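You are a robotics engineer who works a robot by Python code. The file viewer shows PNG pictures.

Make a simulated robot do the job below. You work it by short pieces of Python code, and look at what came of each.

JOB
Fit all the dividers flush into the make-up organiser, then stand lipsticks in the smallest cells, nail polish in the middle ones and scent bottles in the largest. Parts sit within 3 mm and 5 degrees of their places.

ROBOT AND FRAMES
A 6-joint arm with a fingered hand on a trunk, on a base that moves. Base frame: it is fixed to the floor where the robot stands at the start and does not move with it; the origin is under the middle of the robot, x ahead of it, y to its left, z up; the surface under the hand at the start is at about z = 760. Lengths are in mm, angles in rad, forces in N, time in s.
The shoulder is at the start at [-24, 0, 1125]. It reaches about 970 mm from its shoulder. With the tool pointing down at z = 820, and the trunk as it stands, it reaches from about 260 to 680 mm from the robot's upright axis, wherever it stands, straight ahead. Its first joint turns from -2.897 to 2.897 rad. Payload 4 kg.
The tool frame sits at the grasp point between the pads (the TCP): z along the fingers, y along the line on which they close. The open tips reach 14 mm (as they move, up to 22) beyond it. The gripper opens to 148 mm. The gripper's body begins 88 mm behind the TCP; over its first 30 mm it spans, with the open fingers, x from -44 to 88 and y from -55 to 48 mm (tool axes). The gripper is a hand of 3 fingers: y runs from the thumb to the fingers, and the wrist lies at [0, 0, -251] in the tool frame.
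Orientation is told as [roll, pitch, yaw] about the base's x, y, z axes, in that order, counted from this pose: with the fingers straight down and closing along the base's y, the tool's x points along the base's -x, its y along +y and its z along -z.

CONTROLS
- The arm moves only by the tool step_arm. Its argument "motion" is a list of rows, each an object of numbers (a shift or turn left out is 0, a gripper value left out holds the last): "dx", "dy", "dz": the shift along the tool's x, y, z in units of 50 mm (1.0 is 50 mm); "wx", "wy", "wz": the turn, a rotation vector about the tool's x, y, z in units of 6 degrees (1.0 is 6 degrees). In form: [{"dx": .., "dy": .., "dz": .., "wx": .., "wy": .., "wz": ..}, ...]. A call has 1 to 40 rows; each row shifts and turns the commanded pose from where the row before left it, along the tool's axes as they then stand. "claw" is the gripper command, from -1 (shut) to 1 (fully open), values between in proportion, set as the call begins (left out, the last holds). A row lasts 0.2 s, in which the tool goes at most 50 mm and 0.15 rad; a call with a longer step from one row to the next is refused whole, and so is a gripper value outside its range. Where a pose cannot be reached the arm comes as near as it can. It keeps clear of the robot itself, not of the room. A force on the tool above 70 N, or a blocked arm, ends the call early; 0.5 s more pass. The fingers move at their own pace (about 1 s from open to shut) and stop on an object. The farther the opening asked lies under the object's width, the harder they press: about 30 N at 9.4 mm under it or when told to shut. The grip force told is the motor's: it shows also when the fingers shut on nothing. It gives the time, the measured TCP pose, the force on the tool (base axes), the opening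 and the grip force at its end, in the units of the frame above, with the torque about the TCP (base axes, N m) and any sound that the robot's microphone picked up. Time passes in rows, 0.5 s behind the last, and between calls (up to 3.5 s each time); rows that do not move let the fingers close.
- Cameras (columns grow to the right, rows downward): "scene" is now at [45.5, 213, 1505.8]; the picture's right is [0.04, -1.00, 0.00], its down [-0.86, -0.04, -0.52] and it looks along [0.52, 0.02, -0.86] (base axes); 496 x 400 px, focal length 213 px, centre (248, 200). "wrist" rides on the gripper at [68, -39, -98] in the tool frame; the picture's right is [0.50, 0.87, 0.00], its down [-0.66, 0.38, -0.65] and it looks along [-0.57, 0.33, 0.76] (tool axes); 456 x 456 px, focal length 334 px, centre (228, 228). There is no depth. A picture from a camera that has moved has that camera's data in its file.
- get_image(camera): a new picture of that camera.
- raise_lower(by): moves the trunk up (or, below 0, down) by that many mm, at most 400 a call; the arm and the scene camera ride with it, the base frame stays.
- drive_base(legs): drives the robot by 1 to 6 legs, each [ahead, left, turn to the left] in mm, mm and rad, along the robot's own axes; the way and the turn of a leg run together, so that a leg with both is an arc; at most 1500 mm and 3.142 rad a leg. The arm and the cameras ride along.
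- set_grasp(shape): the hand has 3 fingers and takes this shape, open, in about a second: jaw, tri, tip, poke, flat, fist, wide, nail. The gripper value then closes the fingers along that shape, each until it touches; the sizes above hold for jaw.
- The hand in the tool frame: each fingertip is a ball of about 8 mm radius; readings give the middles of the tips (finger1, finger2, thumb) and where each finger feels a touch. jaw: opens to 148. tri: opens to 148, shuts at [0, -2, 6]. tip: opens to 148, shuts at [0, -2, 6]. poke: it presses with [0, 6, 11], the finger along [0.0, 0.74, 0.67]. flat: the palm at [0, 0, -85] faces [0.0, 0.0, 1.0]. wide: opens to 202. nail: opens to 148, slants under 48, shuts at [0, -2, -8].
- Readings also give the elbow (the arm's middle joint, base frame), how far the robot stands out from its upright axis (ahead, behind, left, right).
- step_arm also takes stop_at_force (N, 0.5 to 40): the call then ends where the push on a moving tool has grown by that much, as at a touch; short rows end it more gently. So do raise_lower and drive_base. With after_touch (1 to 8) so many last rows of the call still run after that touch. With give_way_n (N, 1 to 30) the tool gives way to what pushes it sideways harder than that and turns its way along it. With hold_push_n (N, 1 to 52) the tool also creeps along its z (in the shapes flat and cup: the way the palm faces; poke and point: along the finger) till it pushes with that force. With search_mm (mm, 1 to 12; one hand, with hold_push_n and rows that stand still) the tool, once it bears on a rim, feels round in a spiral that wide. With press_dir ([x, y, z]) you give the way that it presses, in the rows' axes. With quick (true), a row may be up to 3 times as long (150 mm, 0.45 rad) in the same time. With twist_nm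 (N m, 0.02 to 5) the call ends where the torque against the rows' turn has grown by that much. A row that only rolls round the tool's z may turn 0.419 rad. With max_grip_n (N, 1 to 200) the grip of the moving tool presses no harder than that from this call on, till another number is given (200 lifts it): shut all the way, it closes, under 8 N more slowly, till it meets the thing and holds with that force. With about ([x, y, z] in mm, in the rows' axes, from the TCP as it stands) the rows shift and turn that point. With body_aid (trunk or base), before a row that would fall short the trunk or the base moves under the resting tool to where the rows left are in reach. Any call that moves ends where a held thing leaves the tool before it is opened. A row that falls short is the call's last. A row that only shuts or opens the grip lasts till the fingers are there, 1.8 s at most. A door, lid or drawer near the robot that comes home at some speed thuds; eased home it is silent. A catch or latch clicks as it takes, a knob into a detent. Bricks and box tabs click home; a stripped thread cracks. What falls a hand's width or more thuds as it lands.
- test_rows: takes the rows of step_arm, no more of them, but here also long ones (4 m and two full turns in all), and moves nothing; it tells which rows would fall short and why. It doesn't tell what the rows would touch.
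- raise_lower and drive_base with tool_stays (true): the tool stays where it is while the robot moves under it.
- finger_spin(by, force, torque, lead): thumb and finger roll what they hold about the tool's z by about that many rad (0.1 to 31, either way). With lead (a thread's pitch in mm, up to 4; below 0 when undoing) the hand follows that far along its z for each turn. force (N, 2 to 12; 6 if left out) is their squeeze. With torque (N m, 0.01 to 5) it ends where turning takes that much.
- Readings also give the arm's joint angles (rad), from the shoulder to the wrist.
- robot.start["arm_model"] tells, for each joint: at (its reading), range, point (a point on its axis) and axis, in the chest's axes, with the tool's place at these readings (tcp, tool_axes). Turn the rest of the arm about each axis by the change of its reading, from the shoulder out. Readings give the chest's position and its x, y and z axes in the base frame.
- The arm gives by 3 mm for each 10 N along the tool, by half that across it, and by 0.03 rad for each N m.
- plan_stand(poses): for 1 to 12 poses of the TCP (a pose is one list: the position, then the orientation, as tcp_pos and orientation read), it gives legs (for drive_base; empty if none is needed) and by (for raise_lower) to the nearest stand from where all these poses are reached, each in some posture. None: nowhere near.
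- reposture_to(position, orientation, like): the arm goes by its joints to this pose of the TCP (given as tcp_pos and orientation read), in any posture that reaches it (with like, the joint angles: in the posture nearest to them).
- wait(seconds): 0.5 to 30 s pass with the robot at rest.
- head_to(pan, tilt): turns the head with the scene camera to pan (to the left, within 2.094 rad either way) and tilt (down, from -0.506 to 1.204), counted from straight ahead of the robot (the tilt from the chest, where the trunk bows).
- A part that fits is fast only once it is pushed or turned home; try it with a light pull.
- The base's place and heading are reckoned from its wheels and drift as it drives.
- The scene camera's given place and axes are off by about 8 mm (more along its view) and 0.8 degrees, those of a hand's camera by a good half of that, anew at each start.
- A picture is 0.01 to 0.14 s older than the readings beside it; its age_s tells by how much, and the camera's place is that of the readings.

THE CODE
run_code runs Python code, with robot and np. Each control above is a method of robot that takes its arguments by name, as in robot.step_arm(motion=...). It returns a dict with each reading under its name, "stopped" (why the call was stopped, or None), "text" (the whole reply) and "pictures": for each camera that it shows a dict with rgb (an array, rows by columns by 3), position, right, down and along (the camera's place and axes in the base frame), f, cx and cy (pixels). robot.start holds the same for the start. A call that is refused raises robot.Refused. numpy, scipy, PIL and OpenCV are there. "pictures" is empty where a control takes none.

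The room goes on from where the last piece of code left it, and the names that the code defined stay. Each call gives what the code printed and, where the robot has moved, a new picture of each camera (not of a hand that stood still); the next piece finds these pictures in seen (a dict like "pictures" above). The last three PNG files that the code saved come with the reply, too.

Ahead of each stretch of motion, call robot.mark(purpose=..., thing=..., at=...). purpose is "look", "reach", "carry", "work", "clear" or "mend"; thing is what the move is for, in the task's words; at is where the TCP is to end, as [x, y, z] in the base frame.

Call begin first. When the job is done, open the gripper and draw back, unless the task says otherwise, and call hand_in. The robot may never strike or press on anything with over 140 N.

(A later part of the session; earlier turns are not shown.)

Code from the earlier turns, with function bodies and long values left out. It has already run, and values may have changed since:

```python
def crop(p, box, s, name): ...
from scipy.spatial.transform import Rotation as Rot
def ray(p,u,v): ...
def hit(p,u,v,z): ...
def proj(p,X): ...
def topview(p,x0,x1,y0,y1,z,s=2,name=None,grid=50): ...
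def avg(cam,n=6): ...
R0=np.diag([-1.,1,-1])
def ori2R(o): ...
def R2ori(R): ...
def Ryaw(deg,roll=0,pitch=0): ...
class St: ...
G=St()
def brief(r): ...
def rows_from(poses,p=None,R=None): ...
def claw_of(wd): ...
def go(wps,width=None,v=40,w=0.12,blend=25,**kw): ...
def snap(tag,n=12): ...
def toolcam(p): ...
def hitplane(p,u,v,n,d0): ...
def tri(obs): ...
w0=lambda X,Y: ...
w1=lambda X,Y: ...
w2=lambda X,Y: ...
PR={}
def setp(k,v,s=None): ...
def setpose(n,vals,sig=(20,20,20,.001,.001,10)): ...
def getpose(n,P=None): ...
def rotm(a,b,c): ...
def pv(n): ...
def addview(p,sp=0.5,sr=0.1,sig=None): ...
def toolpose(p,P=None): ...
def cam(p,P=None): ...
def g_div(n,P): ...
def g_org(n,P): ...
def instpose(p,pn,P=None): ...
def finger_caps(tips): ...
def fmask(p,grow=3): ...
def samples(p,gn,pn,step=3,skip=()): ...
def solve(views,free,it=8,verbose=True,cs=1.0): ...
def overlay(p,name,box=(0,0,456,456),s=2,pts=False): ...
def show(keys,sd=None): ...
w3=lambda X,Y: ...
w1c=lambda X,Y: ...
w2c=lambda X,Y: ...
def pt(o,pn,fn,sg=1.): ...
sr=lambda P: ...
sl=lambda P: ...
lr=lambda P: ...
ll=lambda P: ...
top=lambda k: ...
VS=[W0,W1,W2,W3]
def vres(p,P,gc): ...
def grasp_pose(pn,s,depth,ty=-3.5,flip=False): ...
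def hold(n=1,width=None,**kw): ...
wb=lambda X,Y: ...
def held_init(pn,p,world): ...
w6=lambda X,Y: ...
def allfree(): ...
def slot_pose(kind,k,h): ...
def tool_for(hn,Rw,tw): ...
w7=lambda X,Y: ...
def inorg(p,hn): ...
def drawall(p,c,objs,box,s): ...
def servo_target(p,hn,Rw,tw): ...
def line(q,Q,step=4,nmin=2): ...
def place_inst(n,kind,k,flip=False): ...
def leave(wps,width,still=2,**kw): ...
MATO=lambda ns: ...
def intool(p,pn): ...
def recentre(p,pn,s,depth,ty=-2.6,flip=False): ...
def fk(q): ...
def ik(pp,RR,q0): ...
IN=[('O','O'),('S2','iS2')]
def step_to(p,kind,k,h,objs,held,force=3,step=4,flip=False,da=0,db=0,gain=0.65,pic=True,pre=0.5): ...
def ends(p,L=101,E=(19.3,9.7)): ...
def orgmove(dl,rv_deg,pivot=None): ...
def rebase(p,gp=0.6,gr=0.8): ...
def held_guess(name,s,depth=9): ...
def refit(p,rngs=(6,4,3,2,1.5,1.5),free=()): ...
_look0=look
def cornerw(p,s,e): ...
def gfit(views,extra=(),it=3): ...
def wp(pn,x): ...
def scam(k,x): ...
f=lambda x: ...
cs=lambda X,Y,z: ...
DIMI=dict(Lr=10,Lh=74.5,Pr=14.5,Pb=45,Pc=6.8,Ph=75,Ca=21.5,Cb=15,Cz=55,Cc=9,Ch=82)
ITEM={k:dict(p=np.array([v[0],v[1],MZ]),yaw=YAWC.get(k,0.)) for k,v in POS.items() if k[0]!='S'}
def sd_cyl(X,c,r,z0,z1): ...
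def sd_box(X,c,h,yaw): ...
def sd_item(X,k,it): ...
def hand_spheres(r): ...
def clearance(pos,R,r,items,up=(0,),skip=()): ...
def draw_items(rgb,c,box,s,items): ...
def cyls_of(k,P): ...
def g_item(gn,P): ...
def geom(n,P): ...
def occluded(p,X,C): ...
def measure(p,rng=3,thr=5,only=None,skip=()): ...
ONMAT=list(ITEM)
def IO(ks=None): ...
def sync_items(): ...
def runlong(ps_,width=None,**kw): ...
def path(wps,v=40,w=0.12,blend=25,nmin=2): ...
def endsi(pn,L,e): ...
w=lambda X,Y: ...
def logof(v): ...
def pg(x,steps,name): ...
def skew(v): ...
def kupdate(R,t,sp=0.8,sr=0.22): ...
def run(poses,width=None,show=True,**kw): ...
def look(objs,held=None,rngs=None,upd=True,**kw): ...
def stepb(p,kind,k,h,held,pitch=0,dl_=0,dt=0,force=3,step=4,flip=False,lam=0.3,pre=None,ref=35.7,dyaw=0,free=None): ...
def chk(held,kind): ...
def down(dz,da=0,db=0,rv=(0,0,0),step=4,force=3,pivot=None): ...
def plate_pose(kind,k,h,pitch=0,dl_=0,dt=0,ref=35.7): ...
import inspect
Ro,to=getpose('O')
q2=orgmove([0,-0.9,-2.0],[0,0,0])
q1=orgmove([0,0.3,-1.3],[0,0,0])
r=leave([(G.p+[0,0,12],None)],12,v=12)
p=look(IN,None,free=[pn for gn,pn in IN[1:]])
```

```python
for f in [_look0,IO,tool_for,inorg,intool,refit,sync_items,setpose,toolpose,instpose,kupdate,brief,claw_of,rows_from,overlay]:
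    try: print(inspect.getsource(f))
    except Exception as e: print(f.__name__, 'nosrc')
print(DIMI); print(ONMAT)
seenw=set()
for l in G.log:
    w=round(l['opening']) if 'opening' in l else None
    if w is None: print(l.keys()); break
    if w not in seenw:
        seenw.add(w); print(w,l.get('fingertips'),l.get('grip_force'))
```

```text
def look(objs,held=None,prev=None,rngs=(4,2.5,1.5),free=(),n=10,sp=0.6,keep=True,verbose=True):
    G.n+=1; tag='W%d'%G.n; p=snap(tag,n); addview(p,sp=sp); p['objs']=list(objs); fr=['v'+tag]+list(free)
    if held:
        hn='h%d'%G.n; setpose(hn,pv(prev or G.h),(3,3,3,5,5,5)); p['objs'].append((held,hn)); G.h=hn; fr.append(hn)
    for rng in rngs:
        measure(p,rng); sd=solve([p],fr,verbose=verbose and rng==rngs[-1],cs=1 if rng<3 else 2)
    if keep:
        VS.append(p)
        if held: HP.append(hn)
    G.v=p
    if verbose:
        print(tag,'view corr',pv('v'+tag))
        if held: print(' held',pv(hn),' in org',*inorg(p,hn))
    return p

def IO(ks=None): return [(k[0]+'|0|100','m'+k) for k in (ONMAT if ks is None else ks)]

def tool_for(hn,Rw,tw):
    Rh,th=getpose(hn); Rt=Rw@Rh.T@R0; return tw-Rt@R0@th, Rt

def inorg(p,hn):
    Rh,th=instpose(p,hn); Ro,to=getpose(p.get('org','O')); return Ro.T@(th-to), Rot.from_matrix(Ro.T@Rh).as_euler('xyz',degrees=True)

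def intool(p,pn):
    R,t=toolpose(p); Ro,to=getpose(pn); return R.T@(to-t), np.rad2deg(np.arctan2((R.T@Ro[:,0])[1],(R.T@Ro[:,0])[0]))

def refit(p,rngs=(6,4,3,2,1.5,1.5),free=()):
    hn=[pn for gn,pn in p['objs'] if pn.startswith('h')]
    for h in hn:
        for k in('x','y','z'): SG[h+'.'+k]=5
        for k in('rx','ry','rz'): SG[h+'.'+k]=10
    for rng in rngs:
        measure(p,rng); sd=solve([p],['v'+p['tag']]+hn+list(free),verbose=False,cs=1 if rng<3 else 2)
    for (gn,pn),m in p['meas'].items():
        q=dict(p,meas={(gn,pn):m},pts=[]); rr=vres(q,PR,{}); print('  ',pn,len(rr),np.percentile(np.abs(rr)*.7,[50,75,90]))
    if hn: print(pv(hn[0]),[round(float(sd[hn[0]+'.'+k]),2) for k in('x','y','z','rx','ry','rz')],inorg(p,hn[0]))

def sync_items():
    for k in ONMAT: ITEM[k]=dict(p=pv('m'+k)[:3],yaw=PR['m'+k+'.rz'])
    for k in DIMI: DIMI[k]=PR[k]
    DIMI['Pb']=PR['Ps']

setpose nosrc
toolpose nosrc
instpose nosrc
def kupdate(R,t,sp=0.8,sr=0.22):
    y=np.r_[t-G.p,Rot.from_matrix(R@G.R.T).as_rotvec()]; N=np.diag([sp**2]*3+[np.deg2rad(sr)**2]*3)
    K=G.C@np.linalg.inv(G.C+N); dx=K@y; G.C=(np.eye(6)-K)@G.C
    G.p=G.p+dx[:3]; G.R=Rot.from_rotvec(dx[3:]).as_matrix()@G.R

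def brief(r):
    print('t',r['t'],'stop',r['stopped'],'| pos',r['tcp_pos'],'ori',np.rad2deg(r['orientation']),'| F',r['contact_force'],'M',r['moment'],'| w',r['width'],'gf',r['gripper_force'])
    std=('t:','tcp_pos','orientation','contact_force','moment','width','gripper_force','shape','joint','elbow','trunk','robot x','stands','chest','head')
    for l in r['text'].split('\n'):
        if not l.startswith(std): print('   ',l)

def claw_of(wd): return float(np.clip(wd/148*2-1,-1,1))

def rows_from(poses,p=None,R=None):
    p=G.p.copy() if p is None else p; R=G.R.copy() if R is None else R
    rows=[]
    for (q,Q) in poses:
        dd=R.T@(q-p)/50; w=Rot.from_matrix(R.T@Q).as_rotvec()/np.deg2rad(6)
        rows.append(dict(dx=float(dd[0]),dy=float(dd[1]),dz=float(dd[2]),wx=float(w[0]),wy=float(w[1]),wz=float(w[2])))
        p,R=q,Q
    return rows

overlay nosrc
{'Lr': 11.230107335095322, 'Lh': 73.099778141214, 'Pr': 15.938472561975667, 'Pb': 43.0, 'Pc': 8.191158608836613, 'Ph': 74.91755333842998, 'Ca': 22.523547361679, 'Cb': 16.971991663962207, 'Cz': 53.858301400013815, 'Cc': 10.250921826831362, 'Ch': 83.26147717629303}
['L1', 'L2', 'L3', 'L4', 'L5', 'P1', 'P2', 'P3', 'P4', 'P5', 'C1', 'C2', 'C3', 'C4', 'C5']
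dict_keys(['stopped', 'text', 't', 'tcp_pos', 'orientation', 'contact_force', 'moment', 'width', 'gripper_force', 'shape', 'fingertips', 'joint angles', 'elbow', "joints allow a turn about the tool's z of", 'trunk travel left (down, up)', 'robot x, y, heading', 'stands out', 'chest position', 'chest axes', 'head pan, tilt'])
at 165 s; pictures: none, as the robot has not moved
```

```python
seenw=set()
for l in G.log:
    w=round(l['width']/2)*2
    if w not in seenw and l['gripper_force']<2:
        seenw.add(w); ft=np.array(l['fingertips']); print(l['width'],ft.tolist(),np.linalg.norm(ft[:,:2],axis=1))
print(G.r['text'])
sync_items()
Ro,to=getpose('O'); ZF=to[2]-PR['oF']; print('floor',ZF)
GH={'L':64,'P':66,'C':74}   # tip-centre height over the item's base
RAD={'L':PR['Lr'],'P':PR['Pc'],'C':PR['Cc']}
def pickclr(k,items,yaw,gap=4):
    pos=items[k]['p']+[0,0,GH[k[0]]+6]
    return clearance(pos,Ryaw(yaw),RAD[k[0]]+8+gap,items,up=(0,10,25),skip=(k,))
items=dict(ITEM)
for k in ONMAT:
    ys=np.arange(-120,0,10)
    print(k,np.round(ITEM[k]['p'][:2]),[ (int(y),round(pickclr(k,items,y)[0])) for y in ys])
```

```text
39.6 [[15.8, 10.1, 3.2], [-16.3, 9.9, 3.5], [-0.5, -26.3, 3.7]] [18.75 19.07 26.3 ]
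45.5 [[26.4, 15.5, 6.1], [-26.7, 15.2, 6.1], [-0.2, -31.2, 6.1]] [30.61 30.72 31.2 ]
15.8 [[13.2, 7.4, 6.1], [-13.0, 8.5, 5.8], [-0.5, -15.7, 6.0]] [15.13 15.53 15.71]
23.7 [[15.6, 10.5, 5.5], [-15.6, 9.2, 6.3], [0.2, -19.5, 6.0]] [18.8  18.11 19.5 ]
27.7 [[17.9, 11.3, 6.5], [-18.8, 10.9, 4.8], [0.6, -21.8, 5.6]] [21.17 21.73 21.81]
14.3 [[12.8, 7.9, 6.7], [-13.5, 8.1, 6.0], [0.7, -14.5, 5.6]] [15.04 15.74 14.52]
35.5 [[21.4, 13.2, 6.0], [-23.2, 12.8, 6.1], [-0.7, -24.8, 6.5]] [25.14 26.5  24.81]
12.1 [[10.5, 6.6, 5.8], [-10.8, 6.5, 5.1], [0.8, -14.1, 5.6]] [12.4  12.61 14.12]
t: 165.3
tcp_pos: [604.3, -177.4, 818.4]
orientation: [-0.012, 0.003, 0.388]
contact_force: [-0.9, -0.5, -0.3]
moment: [0.04, -0.01, -0.01]
width: 12.6
gripper_force: 0.2
shape: jaw
fingertips: [[8.2, 5.9, 4.1], [-8.3, 7.5, 4.1], [0.6, -13.4, 4.9]]
joint angles: [0.639, 0.866, 0.0, 1.45, 0.108, 0.71, -2.669]
elbow: [408.7, -9.1, 1304.2]
joints allow a turn about the tool's z of: [5.585, -0.349]
trunk travel left (down, up): [-275.0, 42.0]
robot x, y, heading: [157.1, 176.7, 0.006]
stands out: [506.0, 278.0, 332.0, 441.0]
chest position: [101.9, 172.2, 1129.3]
chest axes: [[0.9912, 0.0059, -0.1322], [-0.0059, 1.0, 0.0], [0.1322, 0.0008, 0.9912]]
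head pan, tilt: [0.042, 1.028]
floor 768.8469220064756
L1 [546. 700.] [(-120, -1), (-110, -3), (-100, -1), (-90, -2), (-80, -3), (-70, -1), (-60, 3), (-50, 8), (-40, 13), (-30, 10), (-20, 8), (-10, 3)]
L2 [449. 639.] [(-120, -2), (-110, -1), (-100, 2), (-90, 6), (-80, 9), (-70, 2), (-60, -4), (-50, -7), (-40, -8), (-30, -5), (-20, 1), (-10, 0)]
L3 [464. 584.] [(-120, 5), (-110, -1), (-100, -3), (-90, -7), (-80, -8), (-70, -6), (-60, -2), (-50, 4), (-40, 4), (-30, 6), (-20, 10), (-10, 8)]
L4 [404. 663.] [(-120, 22), (-110, 19), (-100, 13), (-90, 8), (-80, 3), (-70, 0), (-60, -2), (-50, -1), (-40, 2), (-30, 6), (-20, 12), (-10, 17)]
L5 [328. 584.] [(-120, -9), (-110, -6), (-100, -2), (-90, 4), (-80, 9), (-70, 14), (-60, 16), (-50, 10), (-40, 5), (-30, 0), (-20, -5), (-10, -9)]
P1 [499. 694.] [(-120, 3), (-110, 7), (-100, 12), (-90, 16), (-80, 18), (-70, 14), (-60, 10), (-50, 5), (-40, 2), (-30, -1), (-20, -1), (-10, 0)]
P2 [539. 567.] [(-120, 20), (-110, 16), (-100, 11), (-90, 8), (-80, 5), (-70, 5), (-60, 6), (-50, 9), (-40, 14), (-30, 17), (-20, 17), (-10, 18)]
P3 [490. 552.] [(-120, -2), (-110, 2), (-100, 6), (-90, 11), (-80, 14), (-70, 10), (-60, 5), (-50, 1), (-40, -3), (-30, -5), (-20, -6), (-10, -5)]
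P4 [483. 486.] [(-120, 26), (-110, 26), (-100, 23), (-90, 17), (-80, 12), (-70, 8), (-60, 7), (-50, 7), (-40, 10), (-30, 15), (-20, 20), (-10, 23)]
P5 [363. 601.] [(-120, 12), (-110, 7), (-100, 3), (-90, -1), (-80, -5), (-70, -7), (-60, -8), (-50, -6), (-40, -2), (-30, 2), (-20, 6), (-10, 11)]
C1 [611. 591.] [(-120, 25), (-110, 29), (-100, 32), (-90, 29), (-80, 27), (-70, 27), (-60, 28), (-50, 31), (-40, 28), (-30, 26), (-20, 23), (-10, 23)]
C2 [555. 646.] [(-120, 23), (-110, 22), (-100, 17), (-90, 13), (-80, 10), (-70, 9), (-60, 9), (-50, 8), (-40, 9), (-30, 11), (-20, 14), (-10, 18)]
C3 [496. 627.] [(-120, 5), (-110, 3), (-100, 3), (-90, 4), (-80, 7), (-70, 11), (-60, 11), (-50, 9), (-40, 7), (-30, 7), (-20, 9), (-10, 8)]
C4 [380. 525.] [(-120, 30), (-110, 33), (-100, 34), (-90, 32), (-80, 32), (-70, 33), (-60, 30), (-50, 29), (-40, 29), (-30, 28), (-20, 27), (-10, 28)]
C5 [431. 453.] [(-120, 15), (-110, 16), (-100, 18), (-90, 21), (-80, 26), (-70, 30), (-60, 35), (-50, 32), (-40, 28), (-30, 23), (-20, 19), (-10, 17)]
at 165 s; pictures: none, as the robot has not moved
```

```python
PLACED={}
def allitems(skip=()):
    d={k:ITEM[k] for k in ONMAT if k not in skip}; d.update({k:v for k,v in PLACED.items() if k not in skip}); return d
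def bestyaw(k,ref,lo=-70,hi=70,pen=0.03):
    its=allitems(); best=None
    for y in np.arange(ref+lo,ref+hi+1,3.):
        c,n=pickclr(k,its,y); s=min(c,18)-pen*abs(y-ref)
        if best is None or s>best[0]: best=(s,y,c,n)
    return best[1:]
def item_pts(kind):
    th=np.linspace(0,2*np.pi,16,endpoint=False)
    if kind=='C':
        xy=np.array([[a*PR['Ca'],b*PR['Cb']] for a in(-1,-.5,0,.5,1) for b in(-1,-.5,0,.5,1) if max(abs(a),abs(b))==1]); zs=(0,20,40,54)
    else: xy=np.c_[np.cos(th),np.sin(th)]*PR[kind+'r']; zs=(0,15,30,42) if kind=='P' else (0,20,40,60)
    return np.array([[x,y,z] for x,y in xy for z in zs])
def pathclr(ps_,r,skip=(),held=None,hyaw=0):
    its=allitems(skip); al=[(G.p,G.R)]+list(ps_); bh=(99,None,None); bi=(99,None,None)
    for j,((a,A),(b,B)) in enumerate(zip(al[:-1],al[1:])):
        n=max(int(np.linalg.norm(b-a)/6),1)
        for f in np.arange(1,n+1)/n:
            q=a+(b-a)*f; Q=A@Rot.from_rotvec(f*Rot.from_matrix(A.T@B).as_rotvec()).as_matrix()
            c,k=clearance(q,Q,r,its)
            if c<bh[0]: bh=(round(c,1),k,j)
            if held:
                X=q+(item_pts(held)@rotm(0,0,hyaw).T-[0,0,GH[held]+6])@(Q@R0).T
                for k,it in its.items():
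                    if np.linalg.norm(it['p'][:2]-q[:2])<90:
                        c=float(sd_item(X,k,it).min())
                        if c<bi[0]: bi=(round(c,1),k,j)
    return bh,bi
its=allitems(); rem=['L1','L2','L3','L4','L5']
for k in rem: print(k,bestyaw(k,-37.4))
def near(k,d=110): return [j for j in ONMAT if np.linalg.norm(ITEM[j]['p'][:2]-ITEM[k]['p'][:2])<d]
def reach_path(k,yaw,up=None,pre=24):
    g=ITEM[k]['p']+[0,0,GH[k[0]]+6]; Q=Ryaw(yaw); zt=905
    d=(g-G.p)[:2]; d/=np.linalg.norm(d)
    wps=[(np.r_[G.p[:2],max(G.p[2]+(up or 0),G.p[2]+1)],None)] if up else []
    s=G.p[:2]+d*70
    wps+=[(np.r_[s,zt],G.R),(np.r_[g[:2]-d*35,zt],Q),(g+[0,0,pre],Q)]
    # spread the turn over the long leg
    return path(wps,v=45,w=0.13,blend=22),g
k='L4'; yaw=bestyaw(k,-37.4)[0]
ps_,g=reach_path(k,yaw); print(k,yaw,len(ps_),pathclr(ps_,RAD['L']+12))
print(robot.test_rows(motion=rows_from(ps_))['text'])
```

```text
L1 (np.float64(-41.400000000000006), 13.043519223263477, 'P1')
L2 (np.float64(-80.4), 8.773256791000906, 'C3')
L3 (np.float64(-17.400000000000006), 10.014591392874838, 'C3')
L4 (np.float64(-5.400000000000006), 19.42515240396918, 'L2')
L5 (np.float64(-62.400000000000006), 16.693882468144356, 'P5')
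L4 -5.400000000000006 24 ((10.6, 'L4', 23), (99, None, None))
every row is in reach
fingertips at the last pose, as now bent (base frame): [[400.0, 671.0, 860.0], [416.0, 670.0, 860.0], [406.0, 651.0, 859.0]]
at 165 s; pictures: scene, wrist
```

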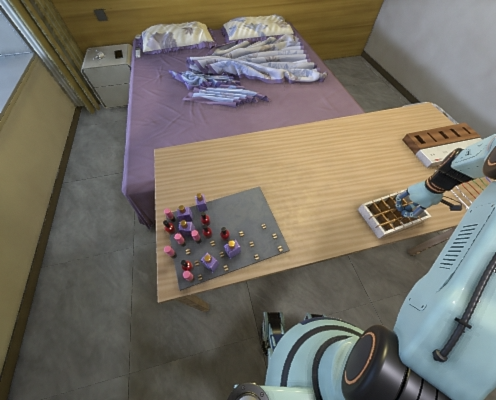

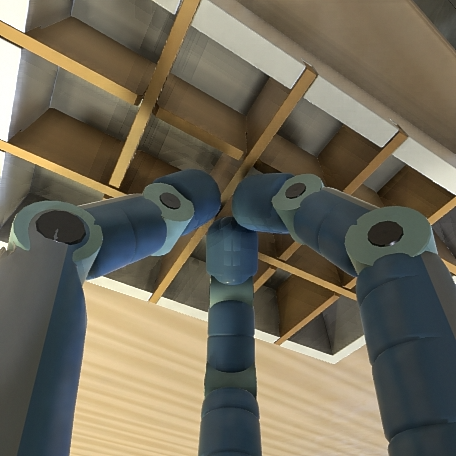

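```python
def reach(k,yaw,up=None,still=0,width=None,pre=24):
    ps_,g=reach_path(k,yaw,up,pre)
    c=pathclr(ps_,RAD[k[0]]+12); print(k,'yaw',yaw,'rows',len(ps_),'clear',c)
    assert c[0][0]>1.5
    robot.mark(purpose='reach',thing=NAME[k[0]],at=[float(x) for x in g])
    r=runlong(ps_,width or 2*RAD[k[0]]+9)
    return r
NAME={'L':'lipstick','P':'nail polish','C':'scent bottle'}
def lookmat(k,d=120):
    ks=near(k,d); p=look(IO(ks),None,free=['m'+j for j in ks],rngs=(8,5,3,2,1.6,1.5)); overlay(p,'a.png')
    for j in ks: print('  ',j,np.round(pv('m'+j)[[0,1,2,5]],1),'moved',np.round(pv('m'+j)[:2]-ITEM[j]['p'][:2],1))
    print('target in tool',intool(p,'m'+k)); return p
r=reach(k,yaw,up=18)
p=lookmat(k)
```

```text
L4 yaw -5.400000000000006 rows 24 clear ((10.6, 'L4', 23), (99, None, None))
t 170.5 stop None | pos [406.5, 663.7, 864.3] ori [-0.23  0.29 -5.33] | F [-0.6, -0.1, 0.0] M [0.01, 0.01, -0.01] | w 31.2 gf 0.1
    fingertips: [[20.5, 11.8, 6.0], [-20.5, 12.1, 6.1], [0.6, -24.7, 5.8]]
fit [('W85', 400, 0.24)]
W85 view corr [-0.3   0.43 -0.58  0.12 -0.16  0.01]
   err [1.08 0.69 0.3 ] [-0.1   0.17  0.07]
   L2 [451.2 637.1 769.2   0. ] moved [ 2.2 -1.7]
   L3 [465.8 582.4 769.2   0. ] moved [ 1.8 -1.2]
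   L4 [406.2 661.5 769.2   0. ] moved [ 1.7 -1.4]
   L5 [328.8 585.2 769.2   0. ] moved [1.1 1.6]
   P1 [502.3 693.1 769.2   0. ] moved [ 3.  -0.9]
   P5 [364.7 600.2 769.2   0. ] moved [ 1.8 -0.8]
   C3 [497.8 626.4 769.2  90.7] moved [ 1.8 -0.7]
target in tool (array([-1.07, -1.78, 94.3 ]), np.float64(174.67171557688667))
at 170 s; pictures: scene, wrist, a.png
```

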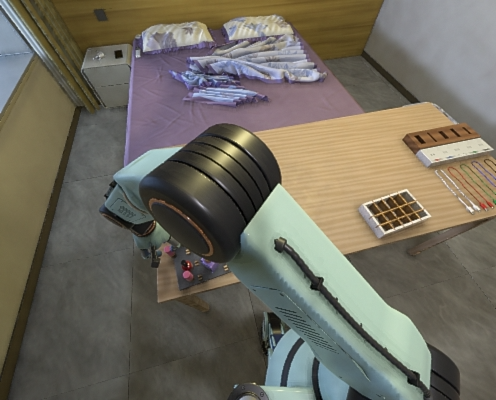

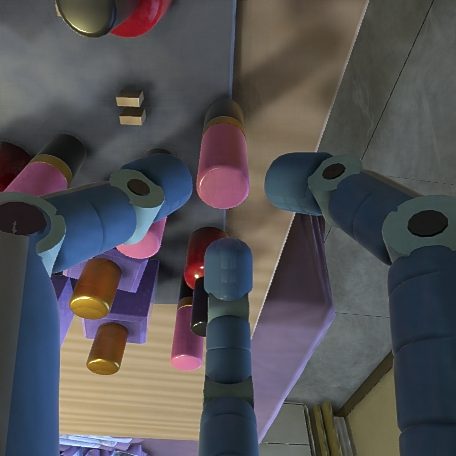

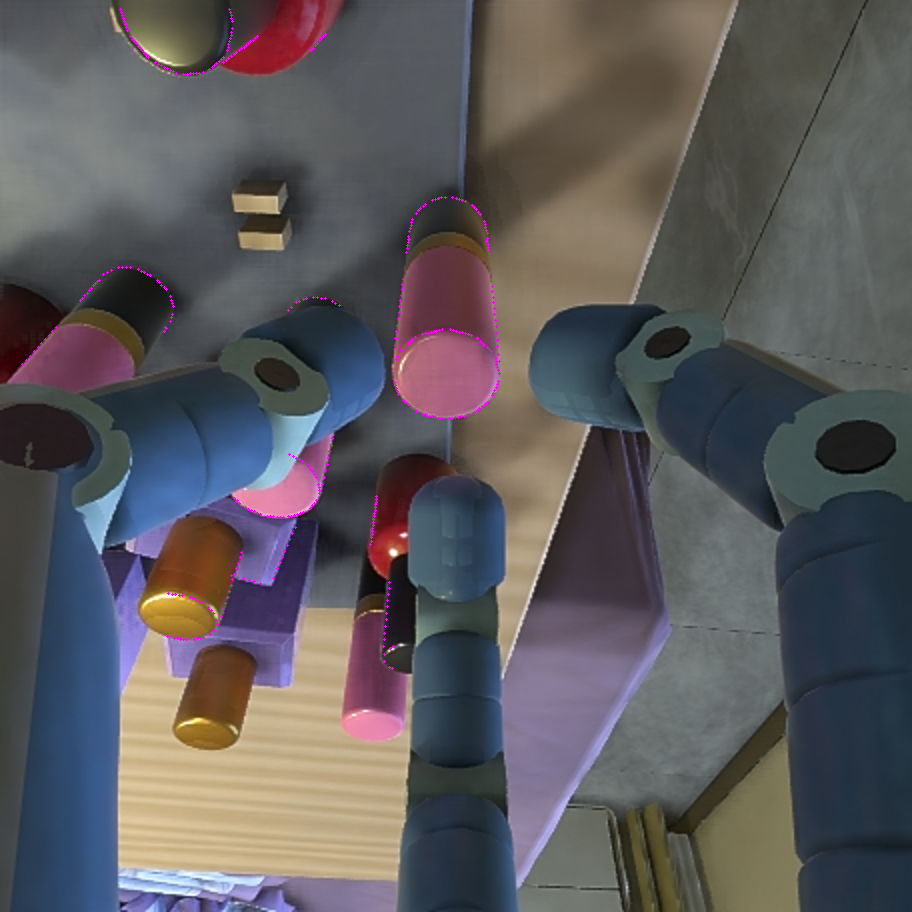

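```python
def grasp(k,p,force=12,lam=0.5,dz=0):
    sync_items()
    R,t=toolpose(p); g=ITEM[k]['p']+[0,0,GH[k[0]]+6+dz]; q=g-lam*(t-G.p)
    yaw=np.rad2deg(np.arctan2(G.R[1,1],G.R[0,1]))-90; Q=Ryaw(yaw)
    a=np.r_[q[:2],G.p[2]-(G.p[2]-q[2])*0.3]; b=np.r_[q[:2],G.p[2]-(G.p[2]-q[2])*0.75]
    ps_=[(a,Q),(b,Q),(q,Q)]; print('clear',pathclr(ps_,RAD[k[0]]+12.5,skip=(k,)))
    r=run(ps_)
    if r['stopped']: return r
    r=hold(2,0,max_grip_n=force)
    ft=np.array(r['fingertips']); print('   tips radii',np.linalg.norm(ft[:,:2],axis=1),'mean',ft.mean(0))
    return r
def lookheld(k,first=False,objs=None,free=()):
    kind=k[0]
    if first:
        R,t=toolpose(G.v); Rh=(G.R@R0).T@rotm(0,0,ITEM[k]['yaw'] if kind=='C' else 0)
        e=Rot.from_matrix(Rh).as_euler('xyz',degrees=True)
        setpose('h0'+k,[0,0,-(GH[kind]+6),e[0],e[1],e[2] if kind=='C' else 0],(3,3,3,5,5,5)); G.h='h0'+k
    p=look(objs,kind+'|0|100',free=list(free),rngs=(8,5,3,2,1.6,1.5)); overlay(p,'a.png'); return p
r=grasp(k,p)
ONMAT.remove(k)
p=lookheld(k,True,IO(near(k,120)))
```

```text
clear ((19.9, 'L2', 2), (99, None, None))
t 171.4 stop None | pos [408.5, 662.5, 840.1] ori [-0.06  0.29 -5.33] | F [-0.3, -0.6, -0.5] M [-0.01, 0.02, -0.01] | w 31.2 gf 0.1
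    fingertips: [[20.5, 11.8, 6.0], [-20.5, 12.1, 6.1], [0.6, -24.7, 5.8]]
t 172.6 stop None | pos [408.6, 662.4, 840.3] ori [ 0.    0.34 -5.44] | F [0.1, -0.5, 0.8] M [0.01, -0.01, -0.02] | w 17.9 gf 8.4
    mean force: [0.06, 0.03, 0.36]
    fingertips: [[15.3, 10.0, 5.7], [-12.1, 7.3, 5.6], [0.4, -17.2, 5.0]]
    touch: [[10.3, 4.7, 5.9], [-8.0, 3.8, 5.5], [0.0, -12.5, 6.8]]
   tips radii [18.28 14.13 17.2 ] mean [1.2  0.03 5.43]
fit [('W86', 352, 0.26)]
W86 view corr [ 0.   -0.27 -1.14 -0.   -0.29 -0.09]
 held [ -0.6   -0.02 -70.11   0.06   0.78   6.26]  in org [128.71 833.87 -36.29] [  0.08   0.83 -21.83]
   err [ 1.67  0.57 -0.6 ] [ 0.02  0.05 -0.08]
at 173 s; pictures: scene, wrist, a.png
```

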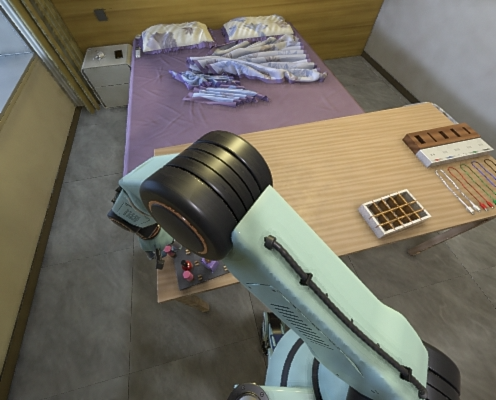

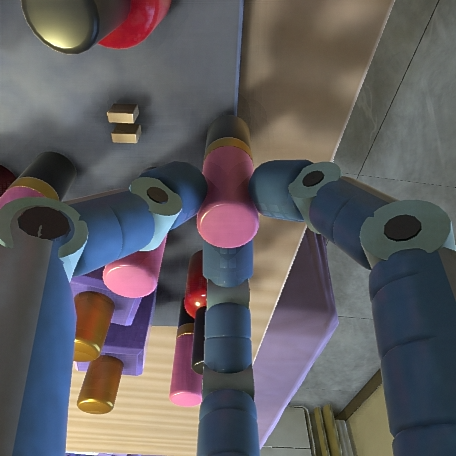

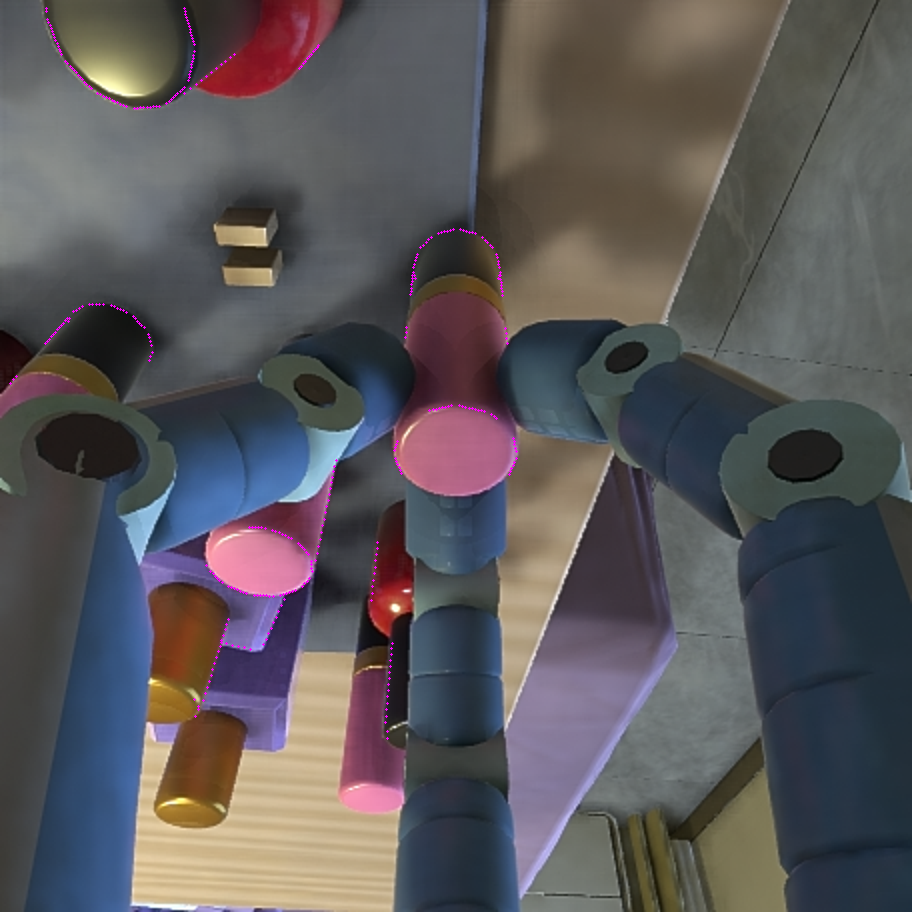

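```python
CA={'L':-45.6,'P':-11.0,'C':34.6}
def cell_pose(kind,b,h,flip=0):
    Ro,to=getpose('O'); return Ro@rotm(0,0,flip), to+Ro@np.array([CA[kind],b,h])
def place_tool(kind,b,h,yaw,flip=0):
    Rw,tw=cell_pose(kind,b,h,flip); Rh,th=getpose(G.h)
    if kind=='C': return tool_for(G.h,Rw,tw)
    Q=Ryaw(yaw); ax=Q@R0@Rh[:,2]; c=np.cross(ax,[0,0,1]); Q=Rot.from_rotvec(c).as_matrix()@Q
    return tw-Q@R0@th,Q
def carry(k,b,yaw=None,flip=0,h=7,zc=None,lift=None,dry=False):
    kind=k[0]; q,Q=place_tool(kind,b,h,yaw,flip); L=GH[kind]+6
    d=(q-G.p)[:2]; d/=np.linalg.norm(d)
    z1=769.2+L+(lift or 100); z2=q[2]+(zc or 30)
    wps=[(np.r_[G.p[:2],z1],G.R),(np.r_[G.p[:2]+d*200,z1+3],G.R@Rot.from_rotvec(0.25*Rot.from_matrix(G.R.T@Q).as_rotvec()).as_matrix()),(np.r_[q[:2]-d*30,z2],Q),(q,Q)]
    ps_=path(wps,v=42,w=0.12,blend=22); hy=PR[G.h+'.rz']
    c=pathclr(ps_,RAD[kind]+8,skip=(k,),held=kind,hyaw=hy); print('rows',len(ps_),'clear hand/item',c)
    if dry: return ps_
    assert c[0][0]>1.0 and c[1][0]>2.5
    fin=place_tool(kind,b,-PR['oF'],yaw,flip)[0]
    robot.mark(purpose='carry',thing=NAME[kind],at=[float(x) for x in fin])
    return runlong(ps_)
def PO(ks=None): return [(j[0]+'|0|100','i'+j) for j in (PLACED if ks is None else ks)]
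def lookcell(k,b):
    p=lookheld(k,False,IN+PO()); t_,e_=inorg(p,G.h)
    print('   base error a,b',np.round(t_[:2]-[CA[k[0]],b],2),'h',round(t_[2],2),'tilt',np.round(tilt_of(p),2)); return p
def tilt_of(p):
    Rh,th=instpose(p,G.h); Ro,to=getpose('O'); return np.rad2deg((Ro.T@Rh[:,2])[:2])
r=carry(k,-80,-37.4)
p=lookcell(k,-80)
```

```text
rows 28 clear hand/item ((21.2, 'L2', 0), (18.7, 'C5', 8))
t 178.7 stop None | pos [598.8, -250.1, 880.6] ori [ -0.17  -0.63 -37.7 ] | F [0.3, -0.5, 0.2] M [0.01, 0.02, 0.01] | w 17.5 gf 8.3
    fingertips: [[15.2, 7.9, 7.0], [-12.1, 7.3, 5.6], [0.4, -17.2, 5.0]]
    touch: [[10.2, 4.6, 6.1], [-8.2, 4.7, 5.9], [0.6, -11.9, 6.1]]
fit [('W87', 1099, 0.12)]
W87 view corr [ 0.19  0.39  0.77  0.   -0.01  0.1 ]
 held [  1.22   0.67 -75.66  -0.59   2.98  -0.48]  in org [-43.09 -82.93   0.71] [ -0.75   2.29 -60.62]
   err [ 1.76 -1.01 -0.76] [-0.1   0.18 -0.15]
   base error a,b [ 2.51 -2.93] h 0.71 tilt [ 1.78 -1.62]
at 179 s; pictures: scene, wrist, a.png
```

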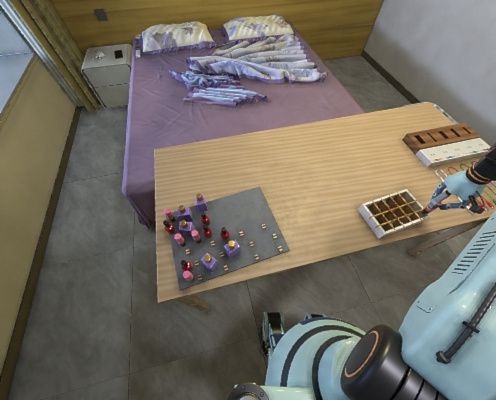

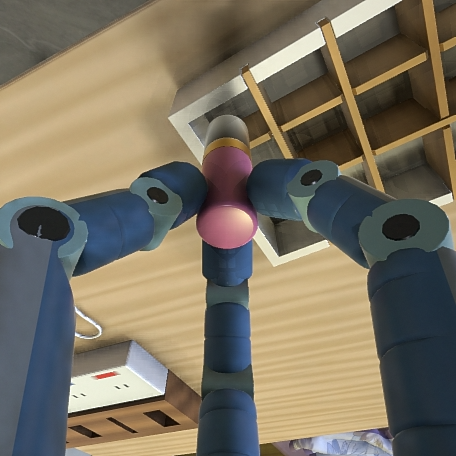

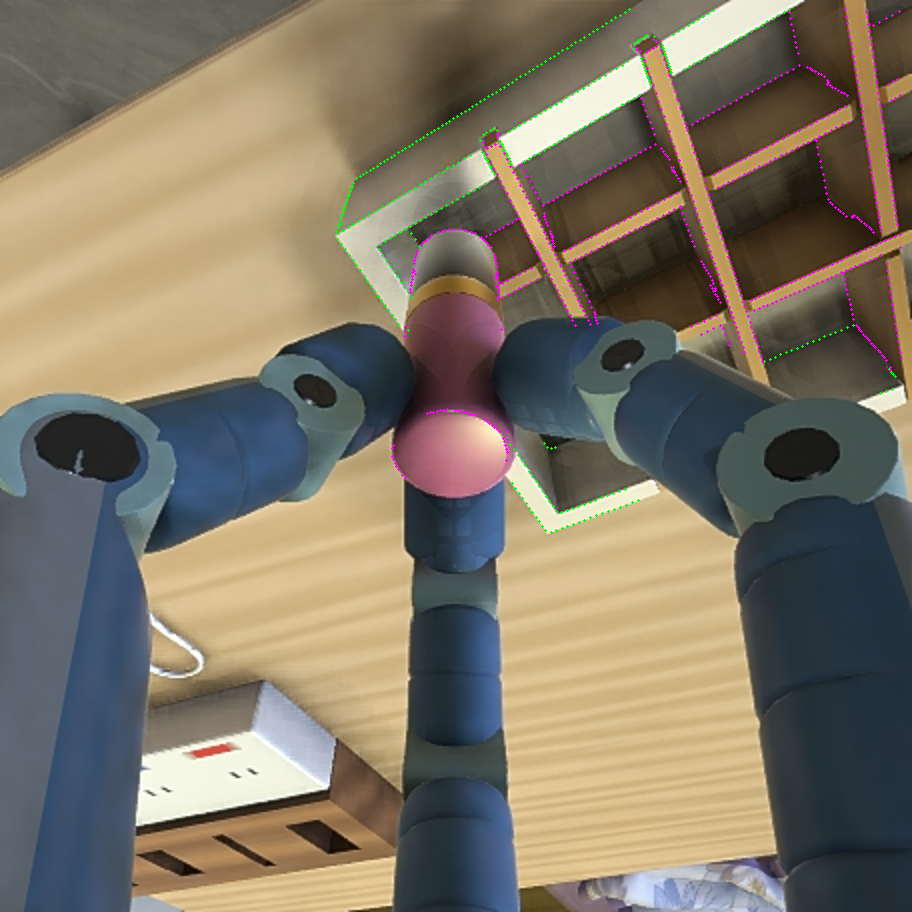

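```python
def fitview(p,fr,rngs,verbose=True):
    for rng in rngs:
        measure(p,rng); sd=solve([p],fr,verbose=verbose and rng==rngs[-1],cs=1 if rng<3 else 2)
    return sd
def lookh(k,objs,z0,free=(),prev=None,sig=(2,2,0.3,3,3,4),rngs=(7,5,3,2,1.6,1.5),upd=True,sp=0.6):
    G.n+=1; tag='W%d'%G.n; p=snap(tag,10); addview(p,sp=sp); p['objs']=list(objs); hn='h%d'%G.n
    v=pv(prev or G.h).copy(); v[2]=z0; setpose(hn,v,sig); p['objs'].append((k[0]+'|0|100',hn)); G.h=hn
    sd=fitview(p,['v'+tag,hn]+list(free),rngs); VS.append(p); G.v=p
    R,t=toolpose(p); F=np.linalg.norm(G.r['contact_force'])
    print(tag,'corr',pv('v'+tag),'err',t-G.p,np.rad2deg(Rot.from_matrix(R@G.R.T).as_rotvec()))
    print('  held',pv(hn),'sd',[round(float(sd[hn+'.'+j]),2) for j in('x','y','z','rx','ry','rz')])
    if upd: kupdate(R,t,0.8+0.4*max(F-1,0))
    overlay(p,'a.png'); return p
def lookcell(k,b,upd=True,prev=None,**kw):
    p=lookh(k,IN+PO(),G.z0,upd=upd,prev=prev,**kw); t_,e_=inorg(p,G.h)
    print('   base error a,b',np.round(t_[:2]-[CA[k[0]],b],2),'h',round(t_[2],2),'tilt',np.round(tilt_of(p),2),'yaw',round(e_[2],2)); return p
G.z0=-70.1
p=lookcell(k,-80,upd=False,prev='h86')
overlay(p,'b.png',(170,90,290,260),6)
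```

```text
fit [('W88', 1092, 0.12)]
W88 corr [ 0.18  0.39  0.77  0.   -0.01  0.1 ] err [ 0.53 -0.38 -0.22] [-0.11  0.15 -0.17]
  held [ -0.47  -0.46 -70.2    0.09   1.89   4.11] sd [0.13, 0.1, 0.27, 0.13, 0.11, 1.77]
   base error a,b [ 0.67 -1.97] h 6.15 tilt [ 0.78 -0.93] yaw -56.02
at 179 s; pictures: a.png, b.png
```

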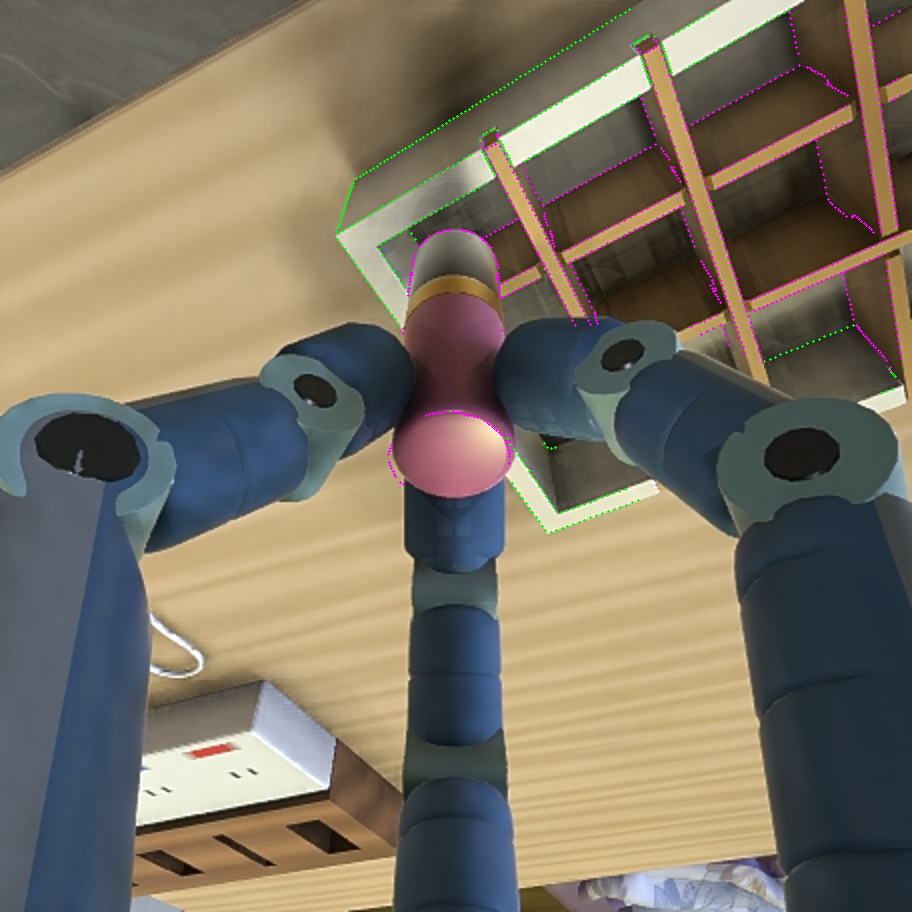

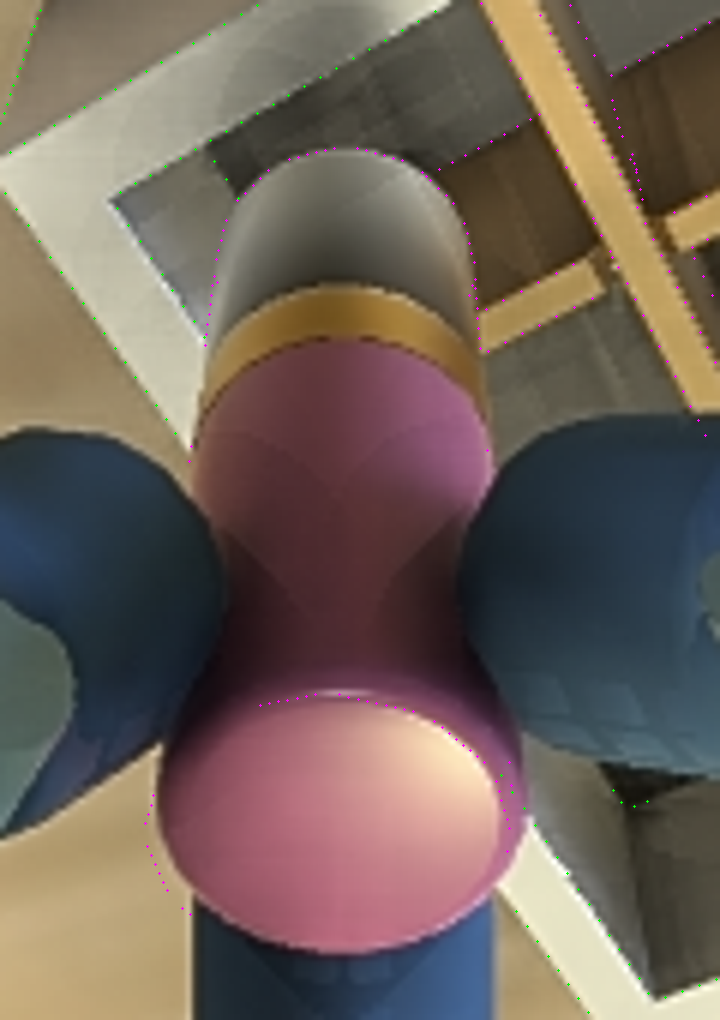

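```python
def insert(k,b,p,flip=0,lam=0.3,force=3.5,over=0.8,to_h=None,pre=2):
    kind=k[0]; yaw=np.rad2deg(np.arctan2(G.R[1,1],G.R[0,1]))-90
    q,Q=place_tool(kind,b,(-PR['oF']-over) if to_h is None else to_h,yaw,flip); R,t=toolpose(p)
    q=q-lam*(t-G.p); Q=Rot.from_rotvec(-lam*Rot.from_matrix(R@G.R.T).as_rotvec()).as_matrix()@Q
    Ro=getpose('O')[0]; print('cmd delta org',np.round(Ro.T@(q-G.p),2),'rot',np.round(Ro.T@np.rad2deg(Rot.from_matrix(Q@G.R.T).as_rotvec()),2))
    a=np.r_[q[:2],G.p[2]-pre]; n=max(int(np.ceil((a[2]-q[2])/5)),1)
    ps_=[(a,Q)]+[(a+(q-a)*j/n,Q) for j in range(1,n+1)]
    r=run(ps_,stop_at_force=force); print('   F org',Ro.T@np.array(r['contact_force']))
    return r
r=insert(k,-80,p)
p=lookcell(k,-80)
```

```text
cmd delta org [ -1.39   2.73 -43.  ] rot [-0.96 -0.65  0.05]
t 181.2 stop None | pos [595.5, -245.5, 838.2] ori [ -0.06  -1.83 -37.53] | F [-1.2, 0.7, 1.0] M [0.01, 0.02, 0.0] | w 18.0 gf 8.1
    fingertips: [[15.2, 7.9, 7.0], [-13.0, 7.4, 6.5], [-0.4, -16.8, 4.9]]
    touch: [[10.7, 4.3, 6.4], [-8.5, 3.5, 6.3], [0.0, -12.5, 4.9]]
   F org [-0.84  1.11  1.  ]
fit [('W89', 916, 0.14)]
W89 corr [ 0.55 -0.58  0.74  0.01  0.09  0.05] err [-0.27  1.34  0.57] [-0.09  0.21 -0.19]
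  held [  2.78   2.18 -70.11   1.89  -0.39   0.07] sd [0.59, 0.42, 0.28, 0.31, 0.44, 2.21]
   base error a,b [3.85 0.02] h -35.85 tilt [-2.64  1.  ] yaw -60.02
at 181 s; pictures: scene, wrist, a.png
```

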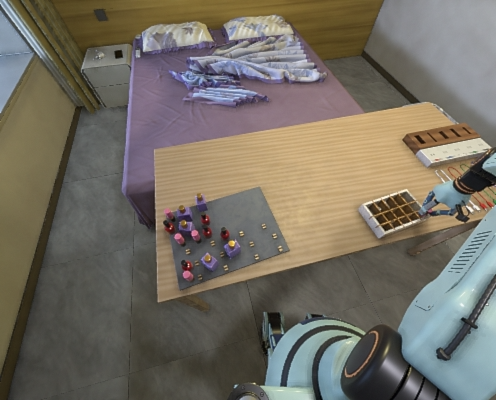

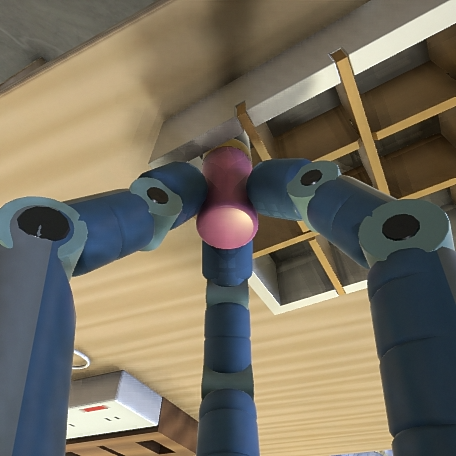

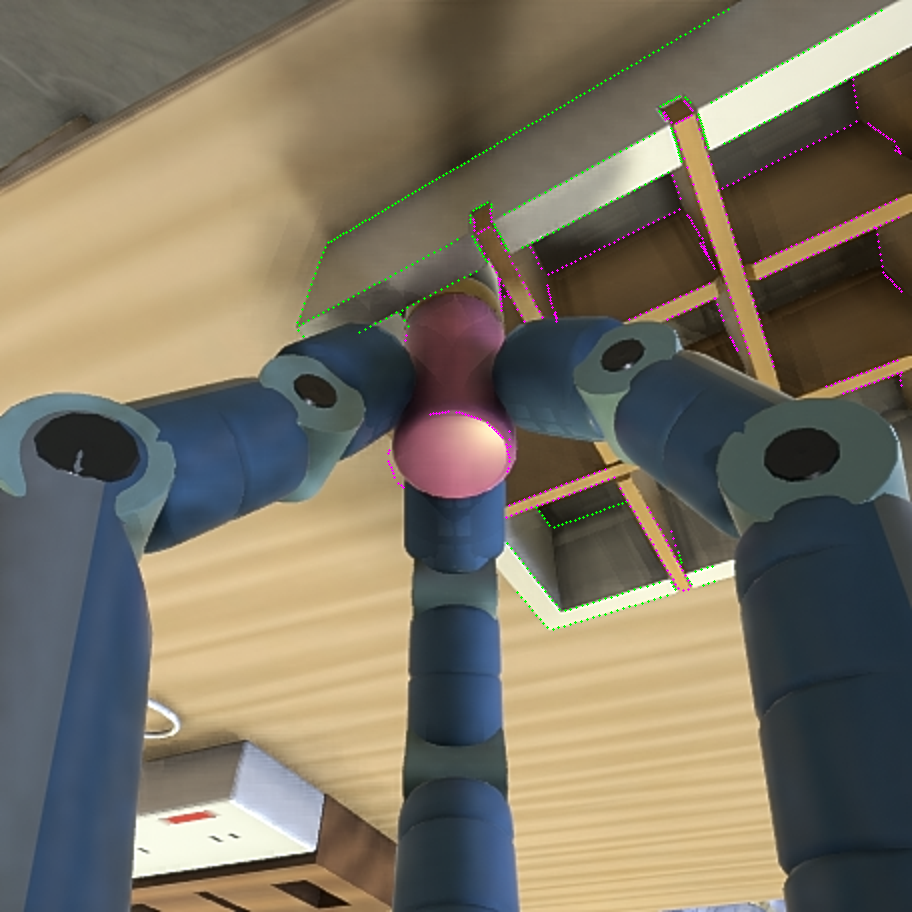

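```python
print('with h88',inorg(p,'h88'))
def register(k,b,flip=0,at=None):
    Ro,to=getpose('O'); a_,b_=(CA[k[0]],b) if at is None else at
    setpose('i'+k,[a_,b_,-PR['oF'],0,0,flip],(1.5,1.5,0.05,0.05,0.05,2 if k[0]=='C' else 0.05))
    PLACED[k]=dict(p=to+Ro@np.array([a_,b_,-PR['oF']]),yaw=PR['O.rz']+flip)
def release_reach(k,knext,yaw,pre=24,gap=4.5):
    # open in place, then rise and travel in one path
    kind=k[0]; robot.mark(purpose='clear',thing=NAME[kind],at=[float(x) for x in G.p+[0,0,30]])
    w=2*RAD[kind]+2*gap
    r=hold(1,w)
    if abs(r['width']-w)>3: r=hold(1,w)
    return reach(knext,yaw,up=32,pre=pre)
register(k,-80)
for j in ONMAT:
    if j[0]=='L': print(j,bestyaw(j,-37.4))
```

```text
with h88 (array([-45.65, -78.48, -36.05]), array([ -0.13,   0.1 , -55.98]))
L1 (np.float64(-38.400000000000006), 11.770939456782905, 'P1')
L2 (np.float64(-80.4), 9.066403598710641, 'C3')
L3 (np.float64(-17.400000000000006), 10.671155904968195, 'L2')
L5 (np.float64(-68.4), 16.459938221100597, 'P5')
at 181 s; pictures: none, as the robot has not moved
```

```python
r=run([orgmove([0,-1.2,0.3],[0,0,0])])
p2=look(IN,None); print('with h88',inorg(p2,'h88'))
k_prev=k; k='L5'; yaw=bestyaw(k,-37.4)[0]
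r=release_reach(k_prev,k,yaw)
p=lookmat(k)
```

```text
t 181.7 stop None | pos [595.9, -246.2, 839.9] ori [ -0.06  -1.83 -37.53] | F [-0.1, -0.1, 0.5] M [0.0, -0.01, 0.0] | w 17.8 gf 8.1
    fingertips: [[15.2, 7.9, 7.0], [-13.0, 7.4, 6.5], [-0.4, -16.8, 4.9]]
    touch: [[9.9, 4.3, 5.6], [-9.1, 3.8, 6.4], [-0.1, -11.7, 5.1]]
fit [('W90', 861, 0.13)]
W90 view corr [ 0.14 -0.37  0.02 -0.06  0.05  0.03]
   err [-0.75  1.16 -0.06] [-0.04  0.17 -0.18]
with h88 (array([-46.1 , -79.26, -36.2 ]), array([ -0.1 ,   0.11, -55.99]))
t 182.7 stop None | pos [595.7, -246.3, 839.8] ori [ -0.06  -1.83 -37.53] | F [0.0, 0.5, 0.8] M [0.02, 0.0, -0.03] | w 32.4 gf 0.1
    mean force: [0.22, 0.22, 0.54]
    fingertips: [[21.0, 11.9, 6.2], [-20.5, 12.4, 5.5], [-0.4, -24.6, 7.0]]
L5 yaw -68.4 rows 24 clear ((2.4, 'L4', 0), (99, None, None))
t 188.0 stop None | pos [329.1, 586.3, 862.3] ori [ -0.17  -0.29 -68.35] | F [0.0, -1.2, -0.1] M [0.01, -0.02, -0.03] | w 31.9 gf 0.1
    fingertips: [[21.0, 11.9, 6.2], [-20.5, 12.4, 5.5], [-0.4, -24.6, 7.0]]
fit [('W91', 234, 0.21)]
W91 view corr [-0.08  0.2  -0.86  0.06 -0.01  0.  ]
   err [ 0.08  0.95 -0.73] [-0.24 -0.01  0.07]
   L5 [328.8 582.9 769.2   0. ] moved [ 0.  -2.3]
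   P5 [365.5 601.1 769.2   0. ] moved [0.9 0.9]
   C4 [380.  525.2 769.2  57.9] moved [ 0.2 -0.2]
target in tool (array([-2.65, -1.16, 93.29]), np.float64(111.66974678267866))
at 188 s; pictures: scene, wrist, a.png
```

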